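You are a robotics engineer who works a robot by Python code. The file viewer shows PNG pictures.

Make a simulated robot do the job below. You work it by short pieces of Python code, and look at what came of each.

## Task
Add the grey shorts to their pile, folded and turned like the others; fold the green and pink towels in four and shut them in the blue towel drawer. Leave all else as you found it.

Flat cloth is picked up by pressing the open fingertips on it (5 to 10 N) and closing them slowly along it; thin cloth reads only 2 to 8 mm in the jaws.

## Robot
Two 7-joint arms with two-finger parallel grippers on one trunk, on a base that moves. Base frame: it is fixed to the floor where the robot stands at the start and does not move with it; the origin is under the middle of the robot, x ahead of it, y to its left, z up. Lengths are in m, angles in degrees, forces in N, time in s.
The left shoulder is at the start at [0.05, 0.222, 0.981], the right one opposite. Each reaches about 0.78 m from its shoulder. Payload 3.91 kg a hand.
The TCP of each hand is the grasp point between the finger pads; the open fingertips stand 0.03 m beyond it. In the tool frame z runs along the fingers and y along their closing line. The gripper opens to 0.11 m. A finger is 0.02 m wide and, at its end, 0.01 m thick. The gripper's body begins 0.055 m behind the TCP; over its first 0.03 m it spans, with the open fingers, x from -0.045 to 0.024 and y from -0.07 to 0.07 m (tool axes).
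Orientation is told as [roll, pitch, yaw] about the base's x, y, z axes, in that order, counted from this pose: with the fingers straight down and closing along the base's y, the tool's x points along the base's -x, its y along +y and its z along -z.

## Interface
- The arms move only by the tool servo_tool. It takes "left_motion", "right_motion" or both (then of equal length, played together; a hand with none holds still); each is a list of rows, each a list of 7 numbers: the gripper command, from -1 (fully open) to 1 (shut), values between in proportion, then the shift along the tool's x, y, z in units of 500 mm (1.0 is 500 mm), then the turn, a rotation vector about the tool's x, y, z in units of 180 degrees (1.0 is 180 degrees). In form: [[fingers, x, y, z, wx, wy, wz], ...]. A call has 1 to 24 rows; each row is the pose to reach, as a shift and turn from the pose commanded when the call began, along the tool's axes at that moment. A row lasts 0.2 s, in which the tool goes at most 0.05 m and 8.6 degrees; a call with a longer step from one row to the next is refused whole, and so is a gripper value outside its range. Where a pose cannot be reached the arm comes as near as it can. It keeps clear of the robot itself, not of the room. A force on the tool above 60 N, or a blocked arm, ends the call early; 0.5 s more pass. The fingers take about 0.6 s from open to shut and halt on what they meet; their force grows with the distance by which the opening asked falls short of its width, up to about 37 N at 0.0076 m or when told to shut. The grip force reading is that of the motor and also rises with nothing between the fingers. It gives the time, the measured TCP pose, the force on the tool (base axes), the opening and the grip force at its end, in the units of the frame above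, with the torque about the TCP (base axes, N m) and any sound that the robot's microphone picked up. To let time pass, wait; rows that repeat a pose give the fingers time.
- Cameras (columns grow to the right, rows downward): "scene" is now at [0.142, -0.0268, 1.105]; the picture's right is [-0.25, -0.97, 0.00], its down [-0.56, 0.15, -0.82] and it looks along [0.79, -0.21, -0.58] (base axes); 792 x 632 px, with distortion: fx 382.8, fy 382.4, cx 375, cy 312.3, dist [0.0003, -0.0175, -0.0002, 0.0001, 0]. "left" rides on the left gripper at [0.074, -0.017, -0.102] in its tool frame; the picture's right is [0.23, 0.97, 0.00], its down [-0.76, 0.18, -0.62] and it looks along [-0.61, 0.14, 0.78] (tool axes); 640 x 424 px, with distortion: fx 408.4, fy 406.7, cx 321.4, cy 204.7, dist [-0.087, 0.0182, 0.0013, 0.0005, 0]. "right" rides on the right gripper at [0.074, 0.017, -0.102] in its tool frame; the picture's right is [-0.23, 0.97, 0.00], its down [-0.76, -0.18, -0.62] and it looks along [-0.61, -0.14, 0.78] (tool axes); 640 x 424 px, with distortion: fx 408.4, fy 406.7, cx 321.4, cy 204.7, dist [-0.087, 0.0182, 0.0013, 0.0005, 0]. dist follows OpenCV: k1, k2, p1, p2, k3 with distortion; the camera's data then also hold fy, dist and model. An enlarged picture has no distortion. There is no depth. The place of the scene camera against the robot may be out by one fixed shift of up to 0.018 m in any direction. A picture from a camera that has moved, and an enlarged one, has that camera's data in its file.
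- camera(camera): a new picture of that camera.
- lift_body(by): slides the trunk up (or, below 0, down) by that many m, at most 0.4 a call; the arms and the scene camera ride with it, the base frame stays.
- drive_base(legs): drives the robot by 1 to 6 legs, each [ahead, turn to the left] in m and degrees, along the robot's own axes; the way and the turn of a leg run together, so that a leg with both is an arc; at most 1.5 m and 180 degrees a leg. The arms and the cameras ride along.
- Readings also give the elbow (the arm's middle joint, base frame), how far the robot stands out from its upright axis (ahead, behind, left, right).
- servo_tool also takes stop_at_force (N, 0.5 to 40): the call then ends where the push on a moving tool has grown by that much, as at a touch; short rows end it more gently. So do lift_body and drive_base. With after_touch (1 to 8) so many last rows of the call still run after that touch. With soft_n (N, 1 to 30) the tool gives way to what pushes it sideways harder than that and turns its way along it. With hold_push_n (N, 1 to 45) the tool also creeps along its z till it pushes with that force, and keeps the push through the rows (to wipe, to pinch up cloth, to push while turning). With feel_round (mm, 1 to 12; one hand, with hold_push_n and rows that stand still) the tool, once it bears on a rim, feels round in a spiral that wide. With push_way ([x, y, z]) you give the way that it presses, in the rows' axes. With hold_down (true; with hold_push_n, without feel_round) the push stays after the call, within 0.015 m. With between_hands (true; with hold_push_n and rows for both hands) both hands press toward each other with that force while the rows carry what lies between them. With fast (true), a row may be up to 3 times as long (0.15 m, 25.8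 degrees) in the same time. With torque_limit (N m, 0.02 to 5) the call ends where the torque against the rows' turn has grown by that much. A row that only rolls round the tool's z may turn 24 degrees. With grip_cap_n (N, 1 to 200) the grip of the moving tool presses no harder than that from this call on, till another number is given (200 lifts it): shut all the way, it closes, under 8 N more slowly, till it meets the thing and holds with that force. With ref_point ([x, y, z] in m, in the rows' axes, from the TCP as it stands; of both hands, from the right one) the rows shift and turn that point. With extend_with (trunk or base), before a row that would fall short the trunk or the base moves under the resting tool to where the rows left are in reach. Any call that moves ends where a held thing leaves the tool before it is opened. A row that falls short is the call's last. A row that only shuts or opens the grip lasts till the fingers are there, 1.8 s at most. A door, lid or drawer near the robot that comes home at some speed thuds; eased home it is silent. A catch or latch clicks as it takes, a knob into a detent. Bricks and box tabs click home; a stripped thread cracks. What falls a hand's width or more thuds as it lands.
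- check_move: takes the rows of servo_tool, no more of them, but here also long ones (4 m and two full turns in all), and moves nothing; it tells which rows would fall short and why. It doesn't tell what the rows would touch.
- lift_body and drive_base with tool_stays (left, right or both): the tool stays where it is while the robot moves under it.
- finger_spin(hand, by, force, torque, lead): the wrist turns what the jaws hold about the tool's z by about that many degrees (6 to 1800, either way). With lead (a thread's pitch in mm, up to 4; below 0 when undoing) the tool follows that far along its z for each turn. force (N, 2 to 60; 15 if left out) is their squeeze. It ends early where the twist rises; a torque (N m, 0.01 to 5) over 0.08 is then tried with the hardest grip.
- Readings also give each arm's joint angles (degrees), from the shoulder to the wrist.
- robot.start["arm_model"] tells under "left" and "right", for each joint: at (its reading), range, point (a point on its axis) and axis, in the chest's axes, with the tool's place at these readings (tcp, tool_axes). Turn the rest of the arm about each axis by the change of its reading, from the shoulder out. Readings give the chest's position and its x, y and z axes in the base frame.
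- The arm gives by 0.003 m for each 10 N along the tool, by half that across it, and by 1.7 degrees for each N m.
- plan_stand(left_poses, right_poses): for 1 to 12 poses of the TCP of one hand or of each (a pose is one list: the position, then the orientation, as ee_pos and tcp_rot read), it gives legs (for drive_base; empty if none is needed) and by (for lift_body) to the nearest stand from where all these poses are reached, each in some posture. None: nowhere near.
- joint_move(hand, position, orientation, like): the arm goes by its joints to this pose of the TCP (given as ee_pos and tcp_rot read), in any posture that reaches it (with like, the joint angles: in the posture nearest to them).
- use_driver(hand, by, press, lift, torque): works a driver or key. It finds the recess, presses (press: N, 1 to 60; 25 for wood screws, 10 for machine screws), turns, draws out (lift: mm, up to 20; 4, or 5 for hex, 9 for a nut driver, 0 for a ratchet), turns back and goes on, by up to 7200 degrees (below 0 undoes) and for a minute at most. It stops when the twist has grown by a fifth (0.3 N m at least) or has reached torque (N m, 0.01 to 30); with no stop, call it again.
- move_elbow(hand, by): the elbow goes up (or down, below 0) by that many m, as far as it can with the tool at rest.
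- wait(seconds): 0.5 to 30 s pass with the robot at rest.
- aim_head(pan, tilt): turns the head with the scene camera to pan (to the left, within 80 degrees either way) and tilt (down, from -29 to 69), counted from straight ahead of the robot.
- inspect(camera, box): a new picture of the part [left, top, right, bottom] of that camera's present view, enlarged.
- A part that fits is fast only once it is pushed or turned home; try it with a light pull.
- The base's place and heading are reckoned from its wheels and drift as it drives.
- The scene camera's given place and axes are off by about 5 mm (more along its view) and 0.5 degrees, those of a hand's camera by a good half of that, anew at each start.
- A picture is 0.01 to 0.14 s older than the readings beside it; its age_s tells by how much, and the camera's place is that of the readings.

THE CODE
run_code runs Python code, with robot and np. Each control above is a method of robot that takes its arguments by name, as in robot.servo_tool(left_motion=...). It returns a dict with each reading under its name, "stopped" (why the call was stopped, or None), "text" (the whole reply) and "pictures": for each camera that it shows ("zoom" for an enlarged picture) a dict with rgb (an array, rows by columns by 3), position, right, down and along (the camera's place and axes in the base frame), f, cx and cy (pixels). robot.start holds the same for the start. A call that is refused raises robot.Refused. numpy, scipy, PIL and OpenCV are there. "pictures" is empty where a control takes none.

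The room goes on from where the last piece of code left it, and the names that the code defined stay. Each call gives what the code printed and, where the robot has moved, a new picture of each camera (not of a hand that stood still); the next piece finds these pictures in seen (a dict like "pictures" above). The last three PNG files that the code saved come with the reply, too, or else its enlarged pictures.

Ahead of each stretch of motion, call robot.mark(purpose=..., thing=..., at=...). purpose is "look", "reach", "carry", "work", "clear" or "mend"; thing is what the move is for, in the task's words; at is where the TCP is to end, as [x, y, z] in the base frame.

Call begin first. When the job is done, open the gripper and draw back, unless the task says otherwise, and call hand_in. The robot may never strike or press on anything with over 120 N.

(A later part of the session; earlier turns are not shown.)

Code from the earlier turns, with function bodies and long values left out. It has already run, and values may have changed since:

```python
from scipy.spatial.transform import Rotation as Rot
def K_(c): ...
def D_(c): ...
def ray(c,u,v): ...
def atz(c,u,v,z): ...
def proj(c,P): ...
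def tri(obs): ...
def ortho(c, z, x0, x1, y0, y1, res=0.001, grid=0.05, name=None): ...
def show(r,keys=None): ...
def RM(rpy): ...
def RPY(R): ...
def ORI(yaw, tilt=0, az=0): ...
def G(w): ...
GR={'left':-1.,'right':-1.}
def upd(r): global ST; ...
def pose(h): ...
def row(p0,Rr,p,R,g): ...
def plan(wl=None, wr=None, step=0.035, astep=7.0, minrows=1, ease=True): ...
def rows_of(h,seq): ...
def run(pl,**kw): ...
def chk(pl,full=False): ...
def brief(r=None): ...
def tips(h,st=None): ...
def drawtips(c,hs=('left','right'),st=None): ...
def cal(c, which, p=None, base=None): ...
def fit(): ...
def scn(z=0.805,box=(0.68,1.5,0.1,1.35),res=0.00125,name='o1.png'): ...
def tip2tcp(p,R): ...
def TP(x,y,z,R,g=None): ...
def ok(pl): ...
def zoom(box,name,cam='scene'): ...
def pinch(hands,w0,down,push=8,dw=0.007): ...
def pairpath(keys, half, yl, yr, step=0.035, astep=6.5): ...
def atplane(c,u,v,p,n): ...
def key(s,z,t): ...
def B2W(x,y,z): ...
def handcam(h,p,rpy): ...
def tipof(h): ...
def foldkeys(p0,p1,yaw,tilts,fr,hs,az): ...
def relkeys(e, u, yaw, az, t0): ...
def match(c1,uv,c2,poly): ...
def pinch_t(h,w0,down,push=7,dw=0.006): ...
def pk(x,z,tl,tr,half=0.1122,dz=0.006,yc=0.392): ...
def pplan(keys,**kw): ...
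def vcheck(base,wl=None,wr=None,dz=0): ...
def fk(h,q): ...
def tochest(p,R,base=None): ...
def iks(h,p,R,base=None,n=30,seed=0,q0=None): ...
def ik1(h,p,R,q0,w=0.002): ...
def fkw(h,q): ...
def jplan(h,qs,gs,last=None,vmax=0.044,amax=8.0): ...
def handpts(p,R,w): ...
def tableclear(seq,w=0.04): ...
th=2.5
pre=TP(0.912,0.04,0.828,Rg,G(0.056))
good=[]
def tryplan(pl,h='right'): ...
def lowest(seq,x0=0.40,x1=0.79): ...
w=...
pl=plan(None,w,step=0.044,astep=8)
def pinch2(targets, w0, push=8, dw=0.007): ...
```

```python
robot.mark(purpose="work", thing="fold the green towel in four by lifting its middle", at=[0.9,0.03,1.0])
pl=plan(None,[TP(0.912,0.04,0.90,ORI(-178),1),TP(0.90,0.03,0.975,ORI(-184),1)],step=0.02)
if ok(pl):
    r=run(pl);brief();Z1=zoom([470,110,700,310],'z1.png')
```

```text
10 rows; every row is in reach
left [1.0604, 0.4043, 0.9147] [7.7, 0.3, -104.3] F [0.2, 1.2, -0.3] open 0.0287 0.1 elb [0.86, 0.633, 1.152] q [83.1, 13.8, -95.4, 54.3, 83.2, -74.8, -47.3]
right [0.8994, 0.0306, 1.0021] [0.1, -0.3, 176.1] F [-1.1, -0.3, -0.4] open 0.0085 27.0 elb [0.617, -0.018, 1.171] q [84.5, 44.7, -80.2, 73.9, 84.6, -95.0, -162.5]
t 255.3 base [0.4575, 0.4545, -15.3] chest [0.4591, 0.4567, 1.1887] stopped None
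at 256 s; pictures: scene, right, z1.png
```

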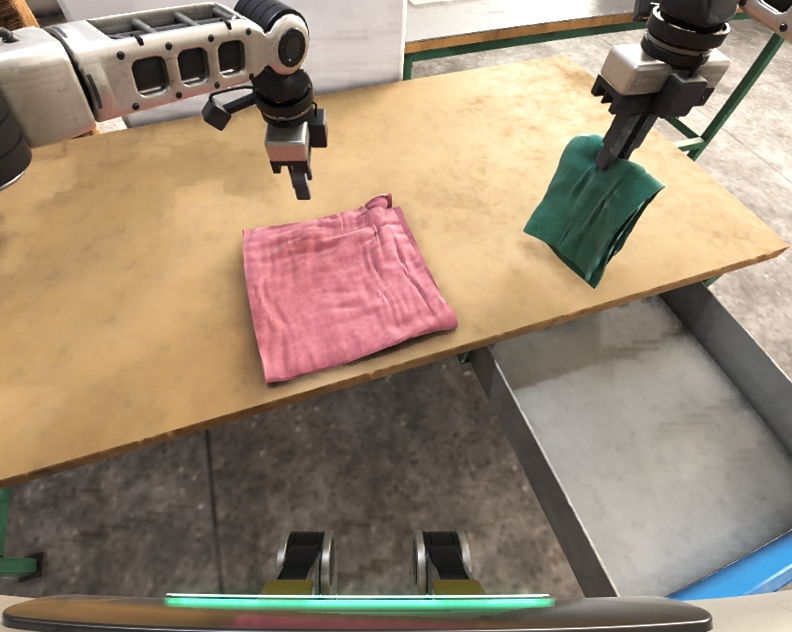

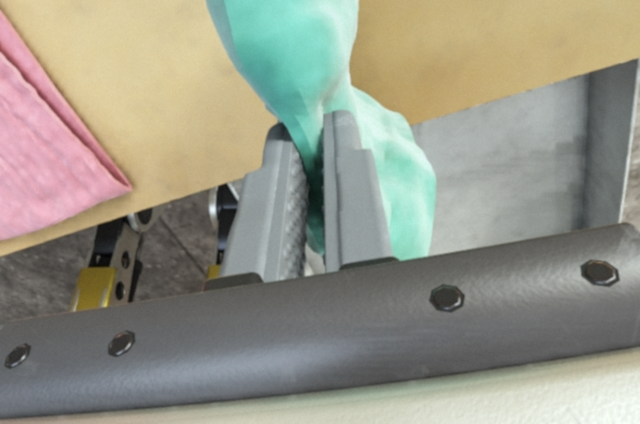

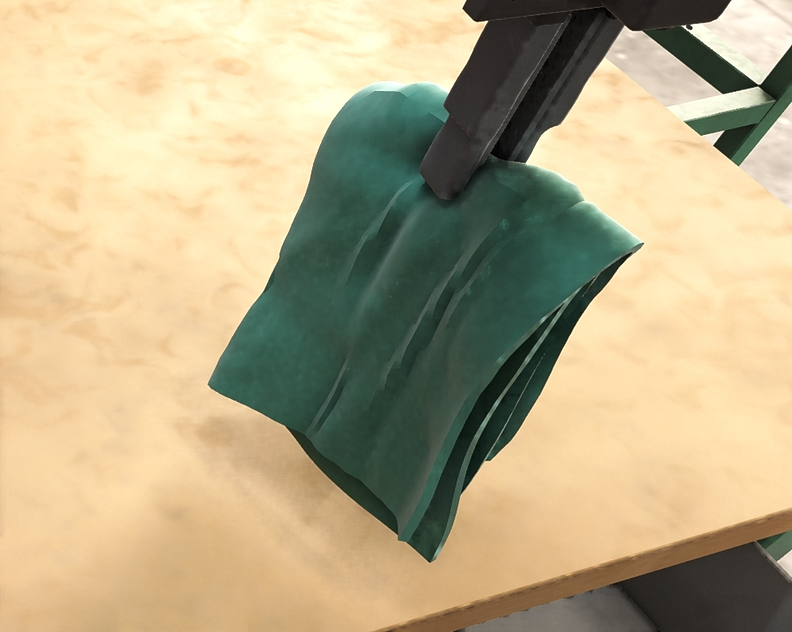

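```python
def gk(x,z,t,g=1): return TP(x,-0.153+(x-0.65)*0.0437,z,ORI(th+90,t,th),g)
w=[TP(0.80,-0.075,0.975,ORI(140,10,th),1),gk(0.728,0.91,24),gk(0.728,0.815,28)]
w2=[gk(0.71,0.793,30),gk(0.672,0.758,33),gk(0.635,0.718,36),gk(0.612,0.686,38)]
pl=plan(None,w+w2,step=0.03);print(tableclear(pl['right'],0.01))
robot.mark(purpose="carry", thing="folded green towel into the blue drawer", at=[0.594,-0.155,0.71])
if ok(pl):
    r=run(plan(None,w,step=0.03,astep=6.5));brief();Z1=zoom([620,240,792,440],'z1.png')
```

```text
0.06290919070260292
23 rows; every row is in reach
left [1.0603, 0.4043, 0.9146] [7.7, 0.3, -104.3] F [0.3, 0.8, -0.1] open 0.0287 0.1 elb [0.86, 0.633, 1.152] q [83.1, 13.8, -95.4, 54.3, 83.2, -74.8, -47.3]
right [0.713, -0.1491, 0.841] [-27.8, 0.3, 92.3] F [-1.3, -0.6, 1.7] open 0.0085 26.7 elb [0.401, -0.064, 1.169] q [53.8, 87.3, -87.6, 85.9, 107.5, -30.6, -121.5]
t 260.0 base [0.4575, 0.4545, -15.3] chest [0.459, 0.4568, 1.1887] stopped None
at 260 s; pictures: scene, right, z1.png
```

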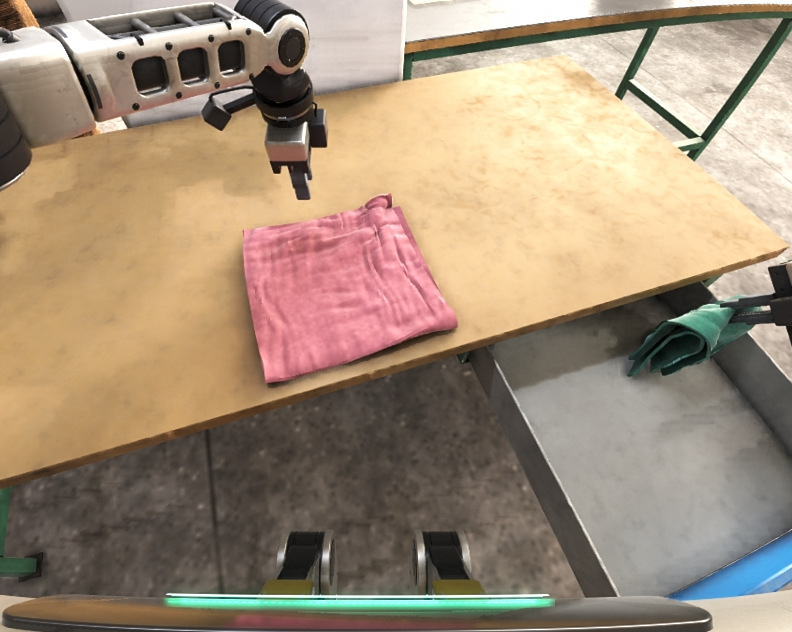

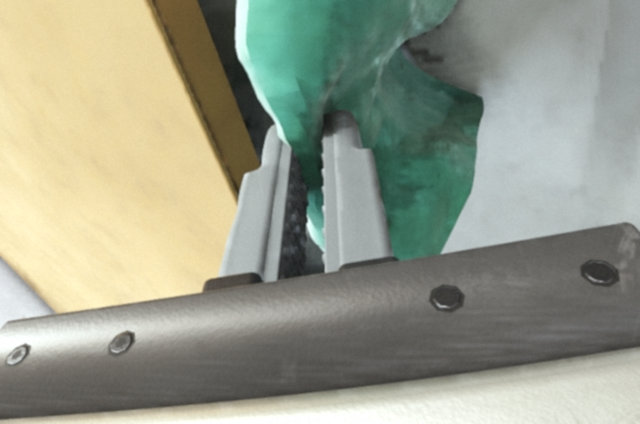

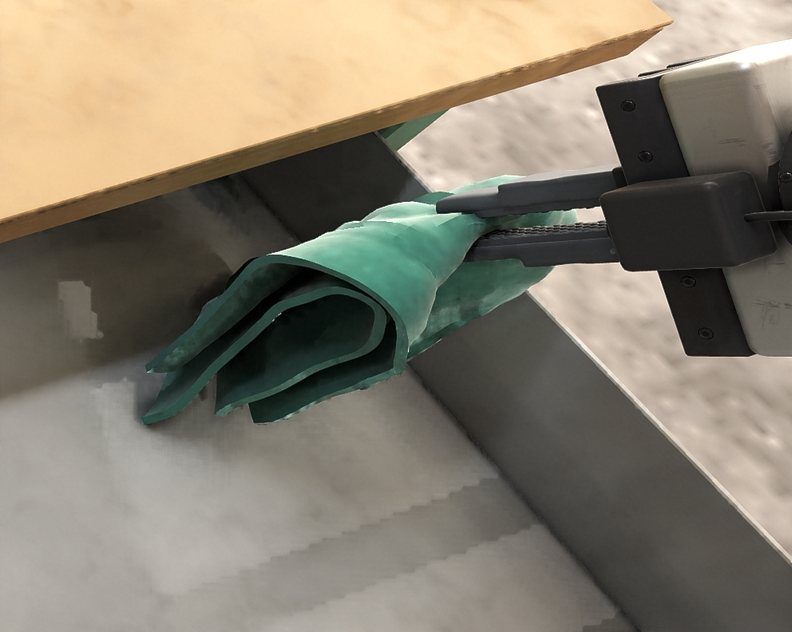

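```python
pl=plan(None,w2,step=0.018)
if ok(pl):
    r=run(pl);brief();Z1=zoom([600,290,792,470],'z1.png')
```

```text
11 rows; every row is in reach
left [1.0603, 0.4043, 0.9146] [7.7, 0.3, -104.3] F [-0.2, 0.2, -0.3] open 0.0287 0.3 elb [0.86, 0.633, 1.152] q [83.1, 13.8, -95.4, 54.3, 83.2, -74.8, -47.3]
right [0.594, -0.1544, 0.709] [-38.2, -0.1, 92.6] F [0.1, -1.4, 2.4] open 0.0083 26.3 elb [0.323, 0.045, 0.991] q [-25.9, 43.6, 21.3, 66.7, 96.0, -47.5, -166.3]
t 267.0 base [0.4575, 0.4545, -15.3] chest [0.459, 0.4568, 1.1887] stopped None
at 267 s; pictures: scene, right, z1.png
```

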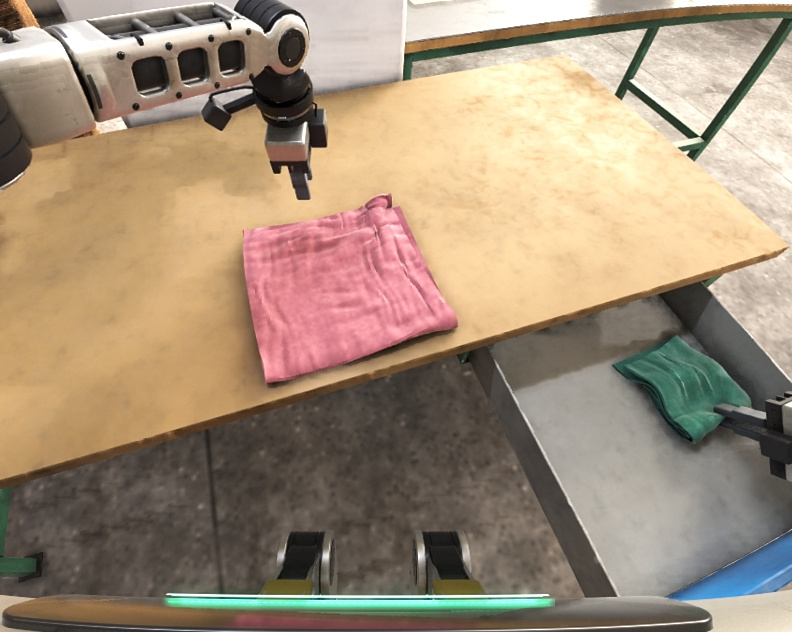

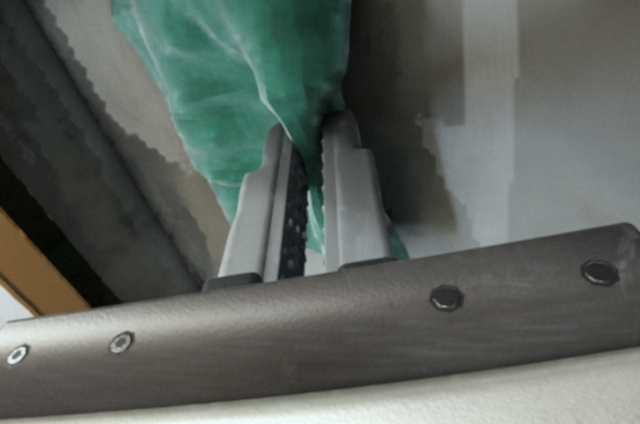

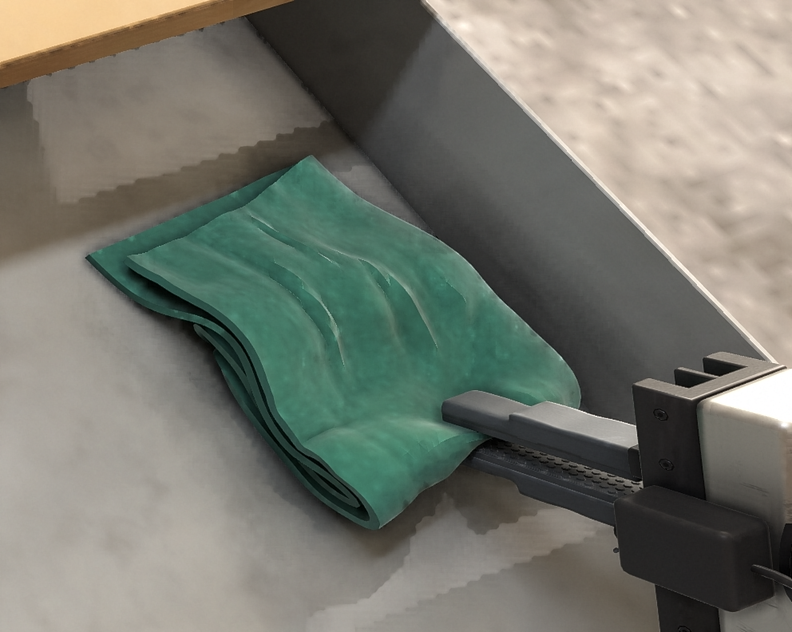

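```python
Z1=zoom([605,350,720,450],'z1.png');C=cal(robot.camera(camera='scene')['pictures']['scene'],'scene')
ortho(C,0.665,0.5,0.85,-0.3,0.05,res=0.0005,grid=0.05,name='o1.png');
```

```text
at 268 s; pictures: z1.png, o1.png
```

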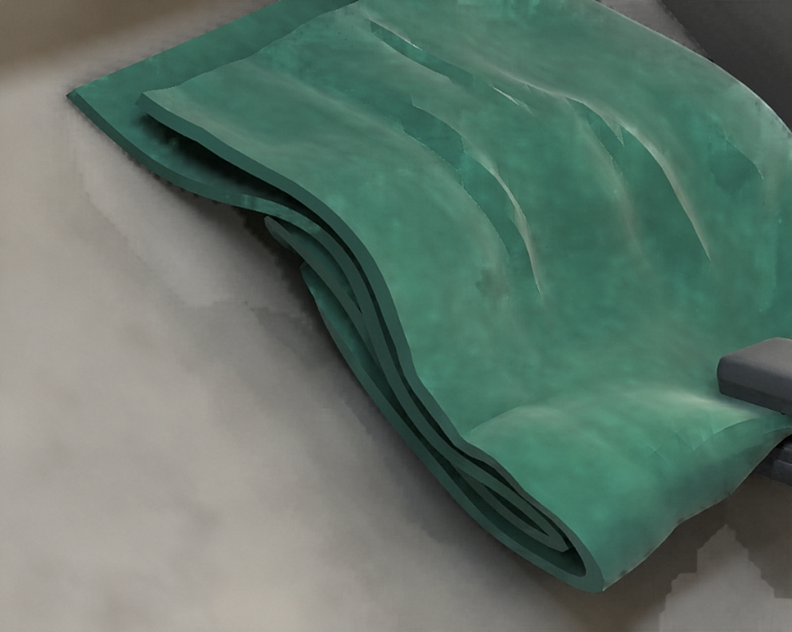

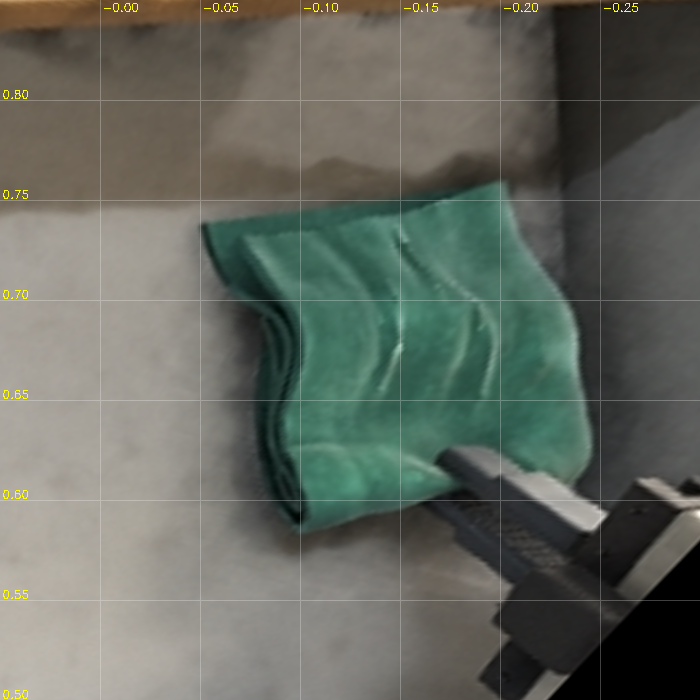

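```python
robot.mark(purpose="mend", thing="green towel: unroll the ends of its lower half", at=[0.58,-0.155,0.78])
pl=plan(None,[gk(0.608,0.725,37),gk(0.598,0.752,36)],step=0.016)
if ok(pl):
    r=run(pl);brief();Z1=zoom([610,330,780,480],'z1.png')
```

```text
6 rows; every row is in reach
left [1.0603, 0.4043, 0.9145] [7.7, 0.3, -104.3] F [0.0, 0.1, 0.4] open 0.0287 0.0 elb [0.86, 0.633, 1.152] q [83.0, 13.8, -95.4, 54.2, 83.2, -74.8, -47.3]
right [0.5806, -0.1567, 0.7766] [-36.2, -0.3, 92.5] F [0.7, -0.4, 1.5] open 0.0083 26.0 elb [0.285, 0.033, 1.0361] q [-40.7, 49.1, 30.8, 81.4, 95.8, -48.9, -153.7]
t 269.2 base [0.4575, 0.4545, -15.3] chest [0.4591, 0.4568, 1.1893] stopped None
at 269 s; pictures: scene, right, z1.png
```

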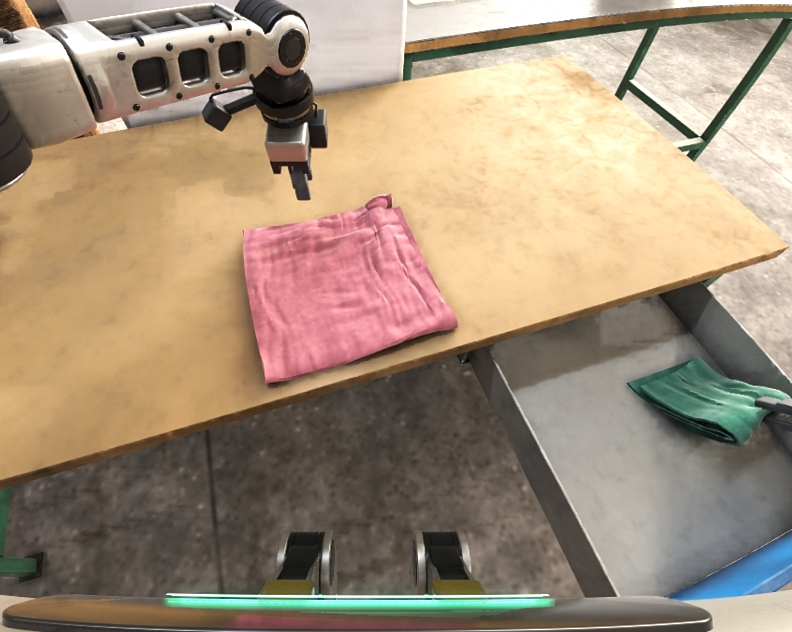

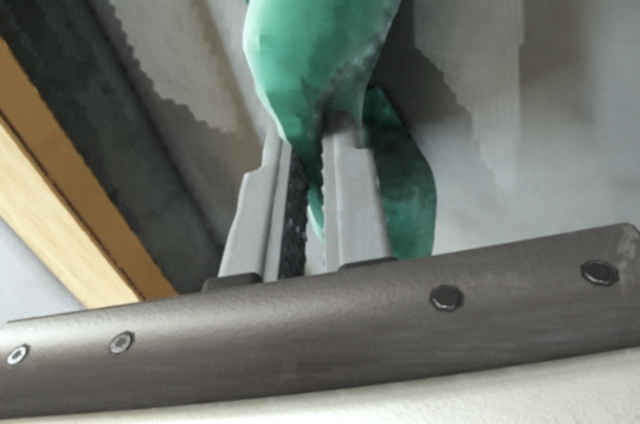

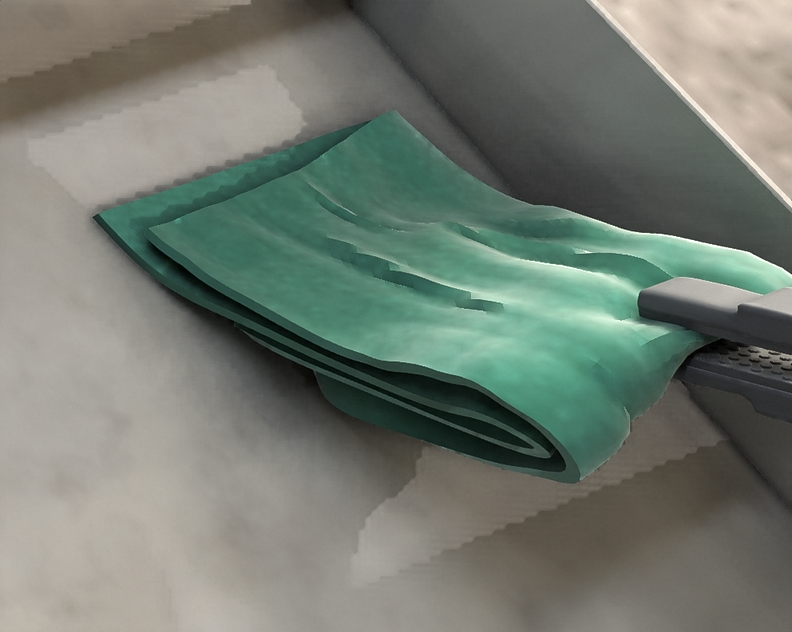

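```python
print('upper corner',atz(Z1,95,215,0.659))
for nm,uv in dict(third=(235,325),bottom_end=(315,372),bottom_bend=(335,410),fold=(575,478),top=(150,232)).items():
    print(nm,[atplane(Z1,*uv,[0,y,0],[0,1,0]).round(3).tolist() for y in(-0.06,-0.08,-0.10)])
Z2=zoom([650,385,740,455],'z1.png');Z3=zoom([300,40,520,270],'z2.png','right')
```

```text
upper corner [ 0.7027 -0.0621  0.659 ]
third [[0.642, -0.06, 0.694], [0.645, -0.08, 0.67], [0.648, -0.1, 0.645]]
bottom_end [[0.617, -0.06, 0.715], [0.619, -0.08, 0.691], [0.621, -0.1, 0.668]]
bottom_bend [[0.604, -0.06, 0.712], [0.605, -0.08, 0.688], [0.607, -0.1, 0.665]]
fold [[0.563, -0.06, 0.781], [0.563, -0.08, 0.76], [0.563, -0.1, 0.739]]
top [[0.685, -0.06, 0.684], [0.69, -0.08, 0.659], [0.695, -0.1, 0.634]]
at 269 s; pictures: z1.png, z2.png
```

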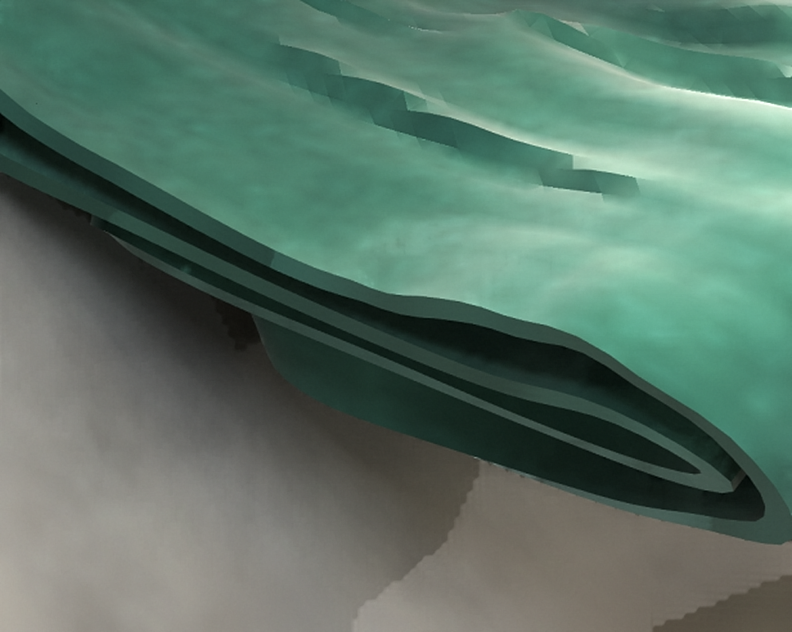

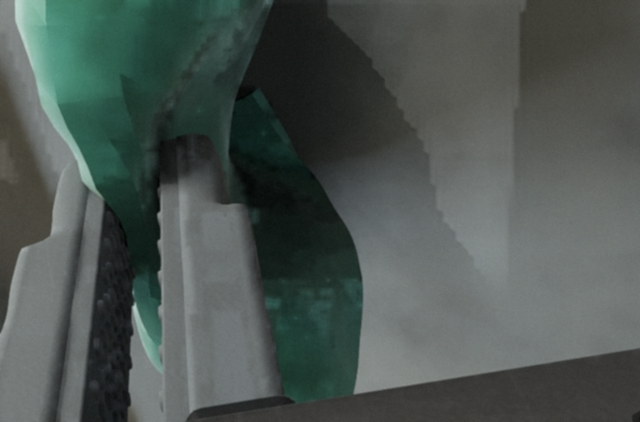

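```python
Rc=cal(robot.camera(camera='right')['pictures']['right'],'right');print(Rc['position'])
for uv in[(378,87),(405,125),(435,175),(436,210),(433,255)]:
    print(uv,[atz(Rc,*uv,z).round(3).tolist() for z in(0.66,0.68,0.70,0.73)], match(Rc,uv,Z2,[(255,318),(275,365),(300,392),(480,460),(700,530),(780,540)]))
```

```text
[ 0.5101 -0.2314  0.8436]
(378, 87) [[0.627, -0.131, 0.66], [0.614, -0.142, 0.68], [0.601, -0.153, 0.7], [0.582, -0.169, 0.73]] (array([ 0.6284, -0.122 ,  0.6463]), np.float64(0.006462162083984586))
(405, 125) [[0.612, -0.108, 0.66], [0.601, -0.122, 0.68], [0.59, -0.135, 0.7], [0.573, -0.155, 0.73]] (array([ 0.6133, -0.1064,  0.6571]), np.float64(2.773246942255294e-06))
(435, 175) [[0.594, -0.077, 0.66], [0.585, -0.094, 0.68], [0.576, -0.11, 0.7], [0.562, -0.136, 0.73]] (array([ 0.5762, -0.1096,  0.699 ]), np.float64(3.0187623239647523e-05))
(436, 210) [[0.594, -0.048, 0.66], [0.585, -0.068, 0.68], [0.576, -0.088, 0.7], [0.562, -0.118, 0.73]] (array([ 0.5679, -0.1049,  0.7169]), np.float64(1.056308275802342e-05))
(433, 255) [[0.597, -0.003, 0.66], [0.587, -0.028, 0.68], [0.578, -0.053, 0.7], [0.564, -0.09, 0.73]] (array([ 0.561 , -0.0995,  0.7375]), np.float64(0.0007614038260648856))
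at 269 s; pictures: none, as the robot has not moved
```

```python
robot.mark(purpose="mend", thing="green towel: lay it again with the lower half flat", at=[0.68,-0.152,0.775])
w=[gk(0.63,0.81,28),gk(0.72,0.822,22),gk(0.742,0.80,22),gk(0.728,0.768,22),gk(0.69,0.748,24)]
pl=plan(None,w,step=0.02);print(tableclear(pl['right'],0.01))
if ok(pl):
    r=run(pl);brief();Z1=zoom([595,290,765,440],'z1.png')
```

```text
0.03983633518504659
15 rows; every row is in reach
left [1.0603, 0.4043, 0.9145] [7.7, 0.3, -104.3] F [0.0, -0.1, 0.0] open 0.0287 0.1 elb [0.86, 0.633, 1.152] q [83.0, 13.8, -95.4, 54.2, 83.2, -74.8, -47.3]
right [0.6779, -0.1522, 0.7757] [-23.6, 0.1, 92.4] F [-0.4, -0.7, 1.2] open 0.0083 26.0 elb [0.372, -0.036, 1.078] q [-13.8, 68.9, -8.3, 79.0, 86.6, -44.1, -123.8]
t 272.8 base [0.4575, 0.4545, -15.3] chest [0.4591, 0.4567, 1.1893] stopped None
at 273 s; pictures: scene, right, z1.png
```

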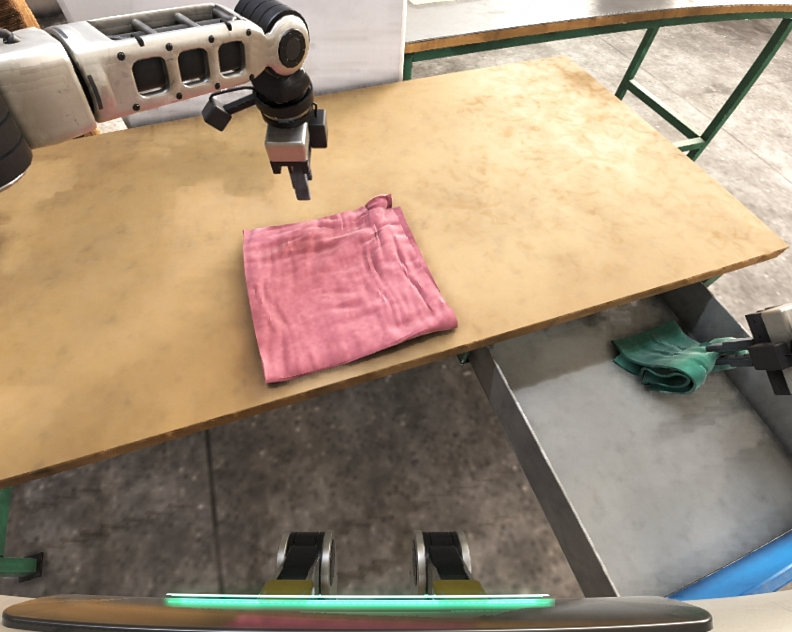

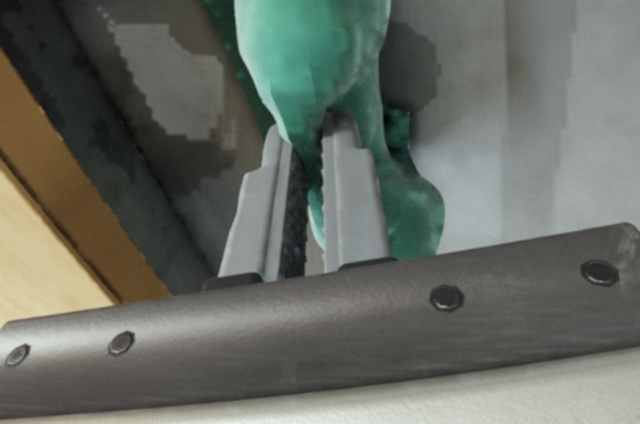

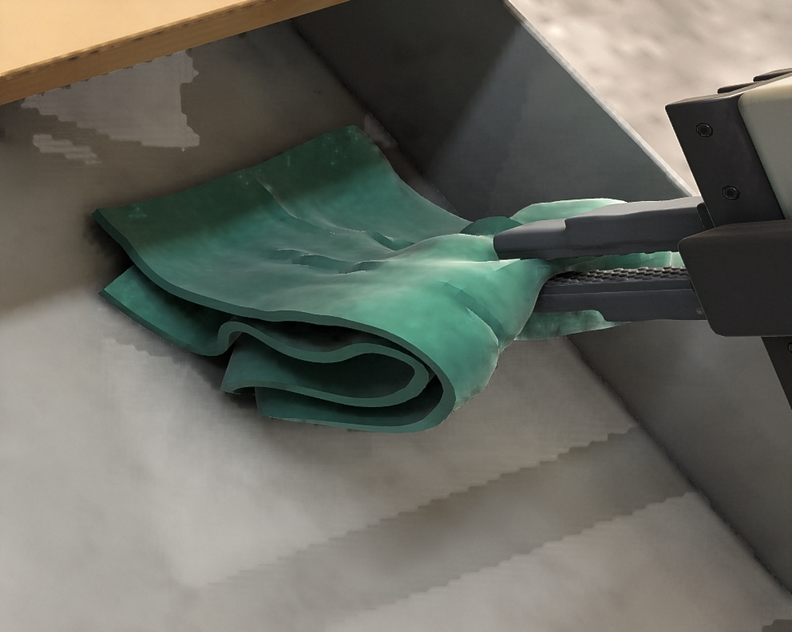

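```python
for nm,uv in dict(top=(95,212),second=(100,295),kink=(215,355),third=(225,392),fourth=(260,415),loop=(445,405),farright=(355,126)).items():
    print(nm,atz(Z1,*uv,0.659).round(3),[atplane(Z1,*uv,[0,y,0],[0,1,0]).round(3).tolist() for y in(-0.07,-0.09)])
Rc=cal(robot.camera(camera='right')['pictures']['right'],'right')
for uv in[(408,112),(410,150),(440,200)]: print(uv,match(Rc,uv,Z1,[(255,392),(260,415),(330,428),(420,430),(450,405)]),atz(Rc,*uv,0.659))
Z2=zoom([620,350,700,410],'z1.png');Z3=zoom([330,60,500,260],'z2.png','right')
```

```text
top [ 0.782 -0.082  0.659] [[0.777, -0.07, 0.674], [0.785, -0.09, 0.649]]
second [ 0.745 -0.061  0.659] [[0.749, -0.07, 0.647], [0.756, -0.09, 0.621]]
kink [ 0.708 -0.092  0.659] [[0.703, -0.07, 0.685], [0.708, -0.09, 0.661]]
third [ 0.693 -0.086  0.659] [[0.689, -0.07, 0.678], [0.694, -0.09, 0.654]]
fourth [ 0.681 -0.093  0.659] [[0.676, -0.07, 0.687], [0.68, -0.09, 0.663]]
loop [ 0.665 -0.17   0.659] [[0.649, -0.07, 0.764], [0.652, -0.09, 0.743]]
farright [ 0.79  -0.223  0.659] [[0.739, -0.07, 0.807], [0.745, -0.09, 0.788]]
(408, 112) (array([ 0.6846, -0.1074,  0.6427]), np.float64(1.5201748235210455e-05)) [ 0.68   -0.1163  0.659 ]
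(410, 150) (array([ 0.6798, -0.0926,  0.661 ]), np.float64(1.2429512176874292e-05)) [ 0.6804 -0.0912  0.659 ]
(440, 200) (array([ 0.6518, -0.1045,  0.7166]), np.float64(5.594437119312535e-06)) [ 0.6633 -0.0553  0.659 ]
at 273 s; pictures: z1.png, z2.png
```

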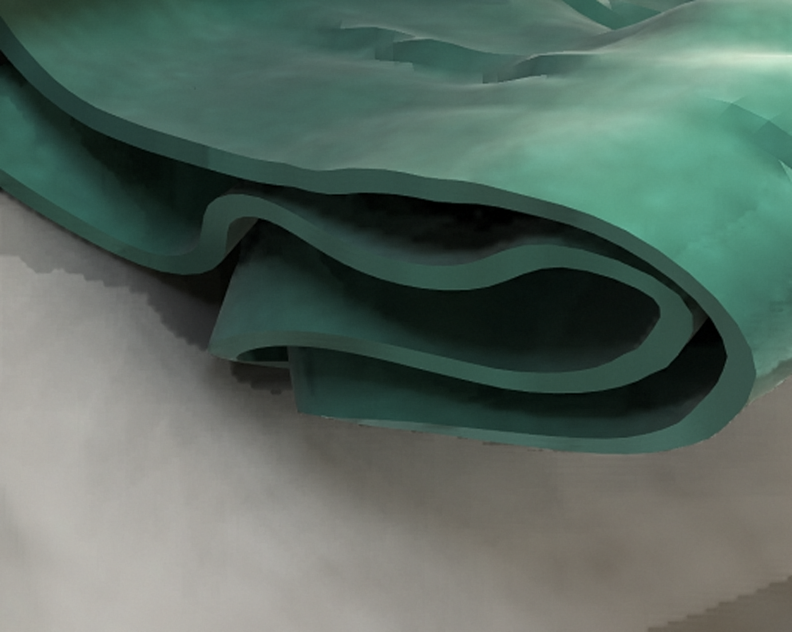

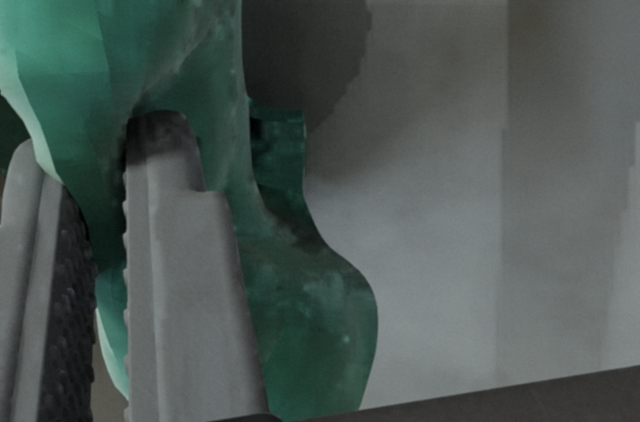

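```python
robot.mark(purpose="mend", thing="green towel: flip the hooked ends so they trail", at=[0.6,-0.155,0.80])
pl=plan(None,[gk(0.66,0.78,22),gk(0.62,0.783,20),gk(0.597,0.768,18)],step=0.016)
if ok(pl):
    r=run(pl);brief();Z1=zoom([620,330,790,480],'z1.png');Z3=zoom([300,40,520,270],'z2.png','right')
```

```text
8 rows; every row is in reach
left [1.0603, 0.4043, 0.9145] [7.7, 0.3, -104.3] F [0.1, 0.4, -0.6] open 0.0287 0.1 elb [0.86, 0.633, 1.152] q [83.0, 13.8, -95.4, 54.2, 83.1, -74.7, -47.3]
right [0.588, -0.1557, 0.7957] [-18.3, -0.1, 92.5] F [-0.4, -0.2, 1.8] open 0.0083 26.6 elb [0.31, -0.019, 1.102] q [-48.4, 66.3, 25.7, 87.8, 86.2, -50.1, -127.4]
t 274.8 base [0.4575, 0.4545, -15.3] chest [0.459, 0.4567, 1.1898] stopped None
at 275 s; pictures: scene, right, z1.png, z2.png
```

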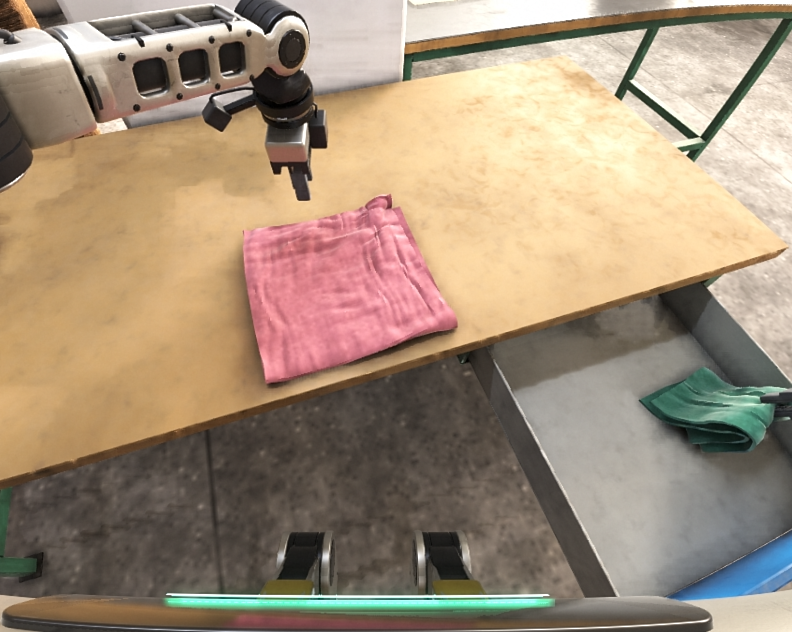

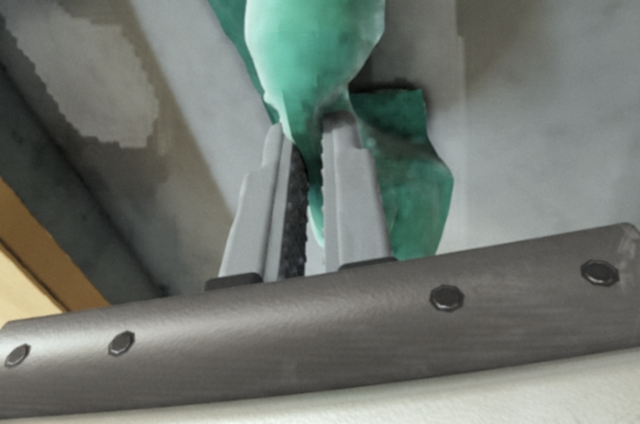

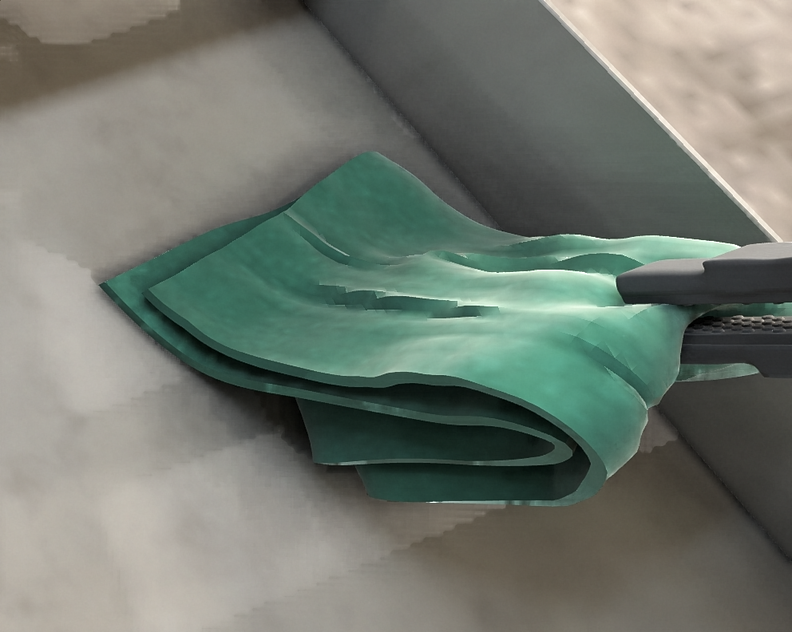

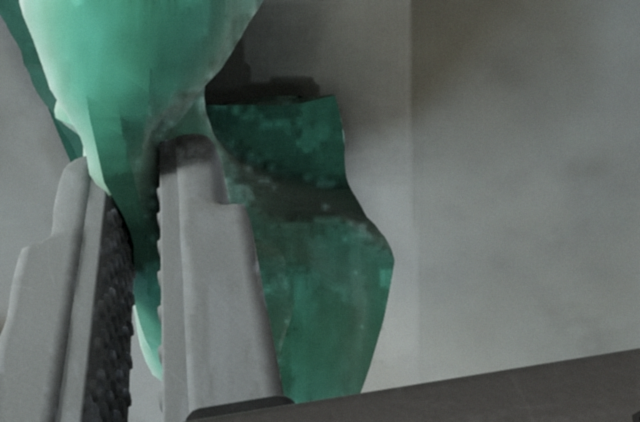

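```python
def hk(y,z,t,g=1,x=0.635,yaw=None): return TP(x-(y+0.15)*0.0437,y,z,ORI(th if yaw is None else yaw,t,th-90),g)
w=[TP(0.61,-0.16,0.87,ORI(85,10,-20),1),hk(-0.225,0.925,18,yaw=45),hk(-0.305,0.895,30,yaw=8),hk(-0.30,0.815,34),hk(-0.262,0.785,36),hk(-0.215,0.772,38)]
w2=[hk(-0.178,0.745,40),hk(-0.145,0.708,42),hk(-0.118,0.69,42),hk(-0.098,0.686,42)]
pl=plan(None,w+w2,step=0.03);chk(pl)
print(chk(plan(None,w,step=0.03))['text'])
```

```text
28 rows; every row is in reach
23 rows; every row is in reach
every row is in reach
at 275 s; pictures: scene
```

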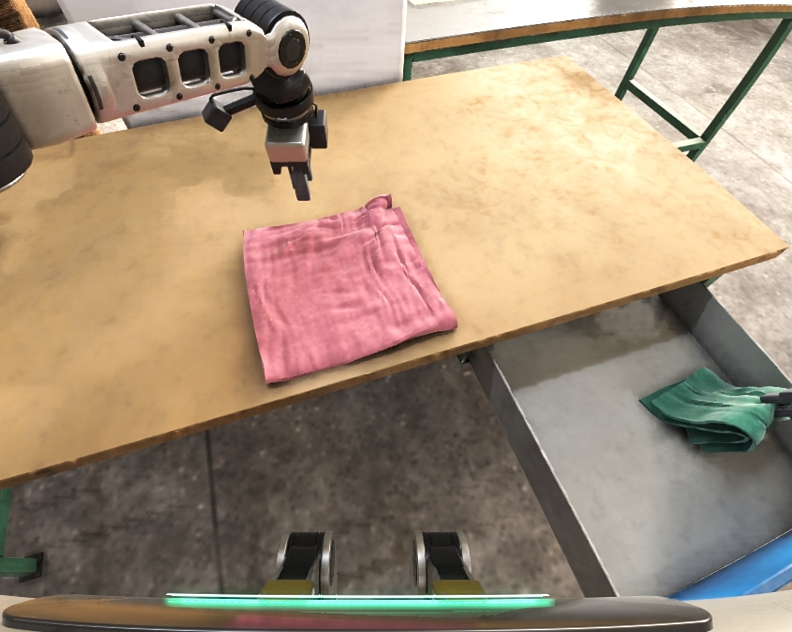

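```python
robot.mark(purpose="mend", thing="green towel: draw it in over the drawer's rim to lie flat", at=[0.638,-0.197,0.796])
r=upd(robot.aim_head(pan=-25,tilt=58))
r=run(plan(None,w,step=0.03));brief()
C=cal(robot.camera(camera='scene')['pictures']['scene'],'scene');u,v=proj(C,[0.638,-0.24,0.76])[0];Z1=zoom([u-90,v-72,u+90,v+72],'z1.png')
```

```text
left [1.0603, 0.4042, 0.9145] [7.7, 0.3, -104.3] F [-0.4, 1.6, -1.3] open 0.0287 0.1 elb [0.86, 0.633, 1.152] q [83.0, 13.8, -95.4, 54.2, 83.1, -74.8, -47.3]
right [0.6372, -0.1963, 0.7955] [-38.3, -0.2, 2.6] F [0.1, -3.2, 0.2] open 0.0078 24.2 elb [0.364, 0.017, 0.998] q [-14.2, 49.4, 5.7, 92.7, 11.8, -71.6, -10.1]
t 282.3 base [0.4575, 0.4545, -15.3] chest [0.4591, 0.4567, 1.1895] stopped None
at 283 s; pictures: scene, right, z1.png
```

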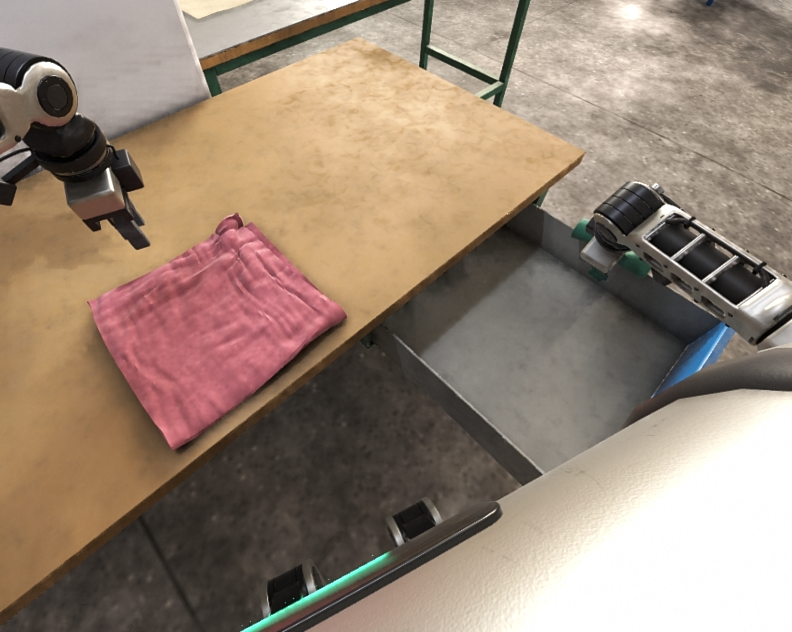

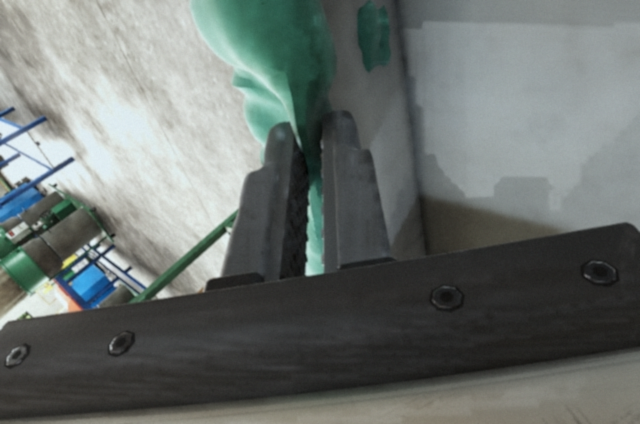

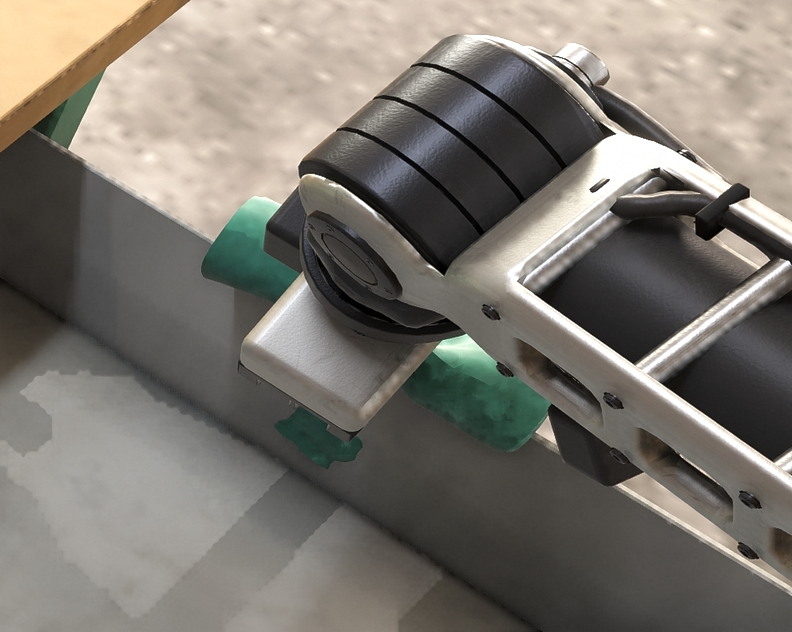

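```python
pl=plan(None,[hk(-0.178,0.758,40),hk(-0.15,0.735,42)],step=0.012)
r=run(pl);brief()
u,v=proj(C,[0.638,-0.21,0.72])[0];Z1=zoom([u-90,v-72,u+90,v+72],'z1.png')
```

```text
left [1.0603, 0.4043, 0.9146] [7.7, 0.3, -104.3] F [-0.4, 1.7, -1.3] open 0.0287 0.0 elb [0.86, 0.633, 1.152] q [83.0, 13.8, -95.4, 54.2, 83.1, -74.8, -47.3]
right [0.6342, -0.1296, 0.7576] [-41.9, 0.1, 2.4] F [-1.4, -1.0, 0.5] open 0.0078 23.7 elb [0.355, 0.05, 0.971] q [-17.0, 41.6, -1.2, 98.5, -3.0, -74.5, -0.3]
t 285.6 base [0.4575, 0.4545, -15.3] chest [0.4591, 0.4568, 1.1895] stopped None
at 286 s; pictures: scene, right, z1.png
```

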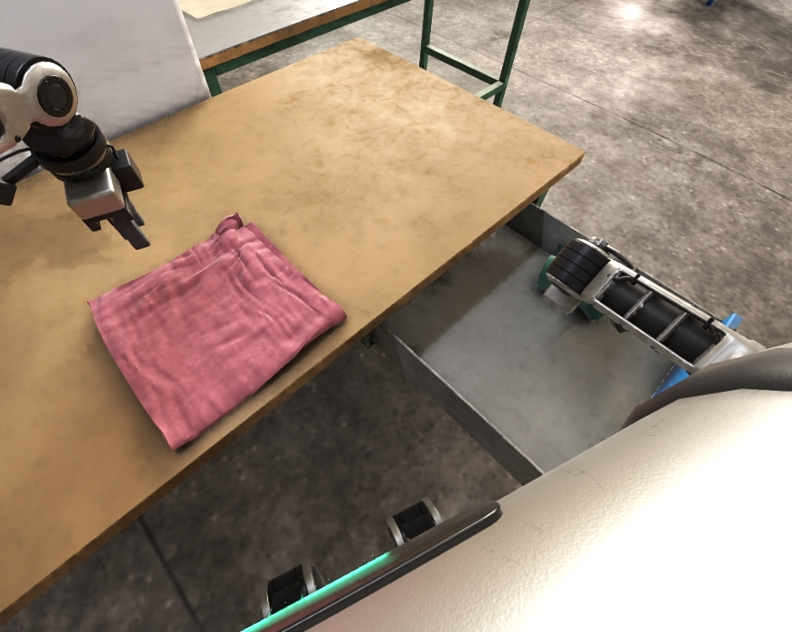

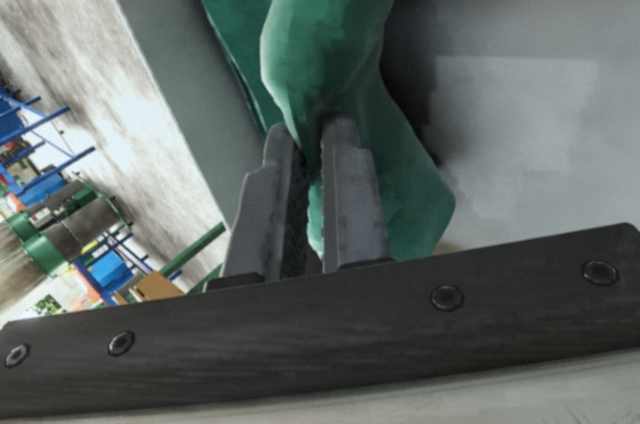

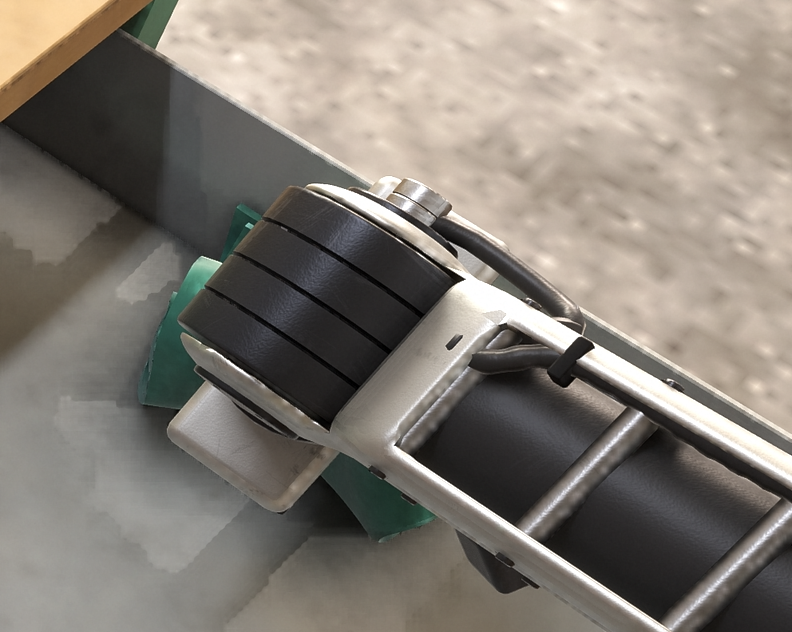

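```python
pl=plan(None,[hk(-0.118,0.712,42),hk(-0.092,0.686,42)],step=0.014)
r=run(pl);brief()
u,v=proj(C,[0.638,-0.15,0.68])[0];Z1=zoom([u-90,v-72,u+90,v+72],'z1.png')
```

```text
left [1.0603, 0.4043, 0.9146] [7.7, 0.3, -104.3] F [-0.4, 1.7, -1.3] open 0.0287 0.1 elb [0.86, 0.633, 1.152] q [83.0, 13.8, -95.4, 54.2, 83.1, -74.8, -47.3]
right [0.6314, -0.0716, 0.7079] [-41.9, 0.1, 2.3] F [-0.3, -2.0, 0.6] open 0.0078 24.3 elb [0.356, 0.085, 0.946] q [-17.0, 33.8, -8.2, 96.2, -13.5, -73.8, 6.1]
t 287.7 base [0.4575, 0.4545, -15.3] chest [0.4591, 0.4568, 1.1895] stopped None
at 288 s; pictures: scene, right, z1.png
```

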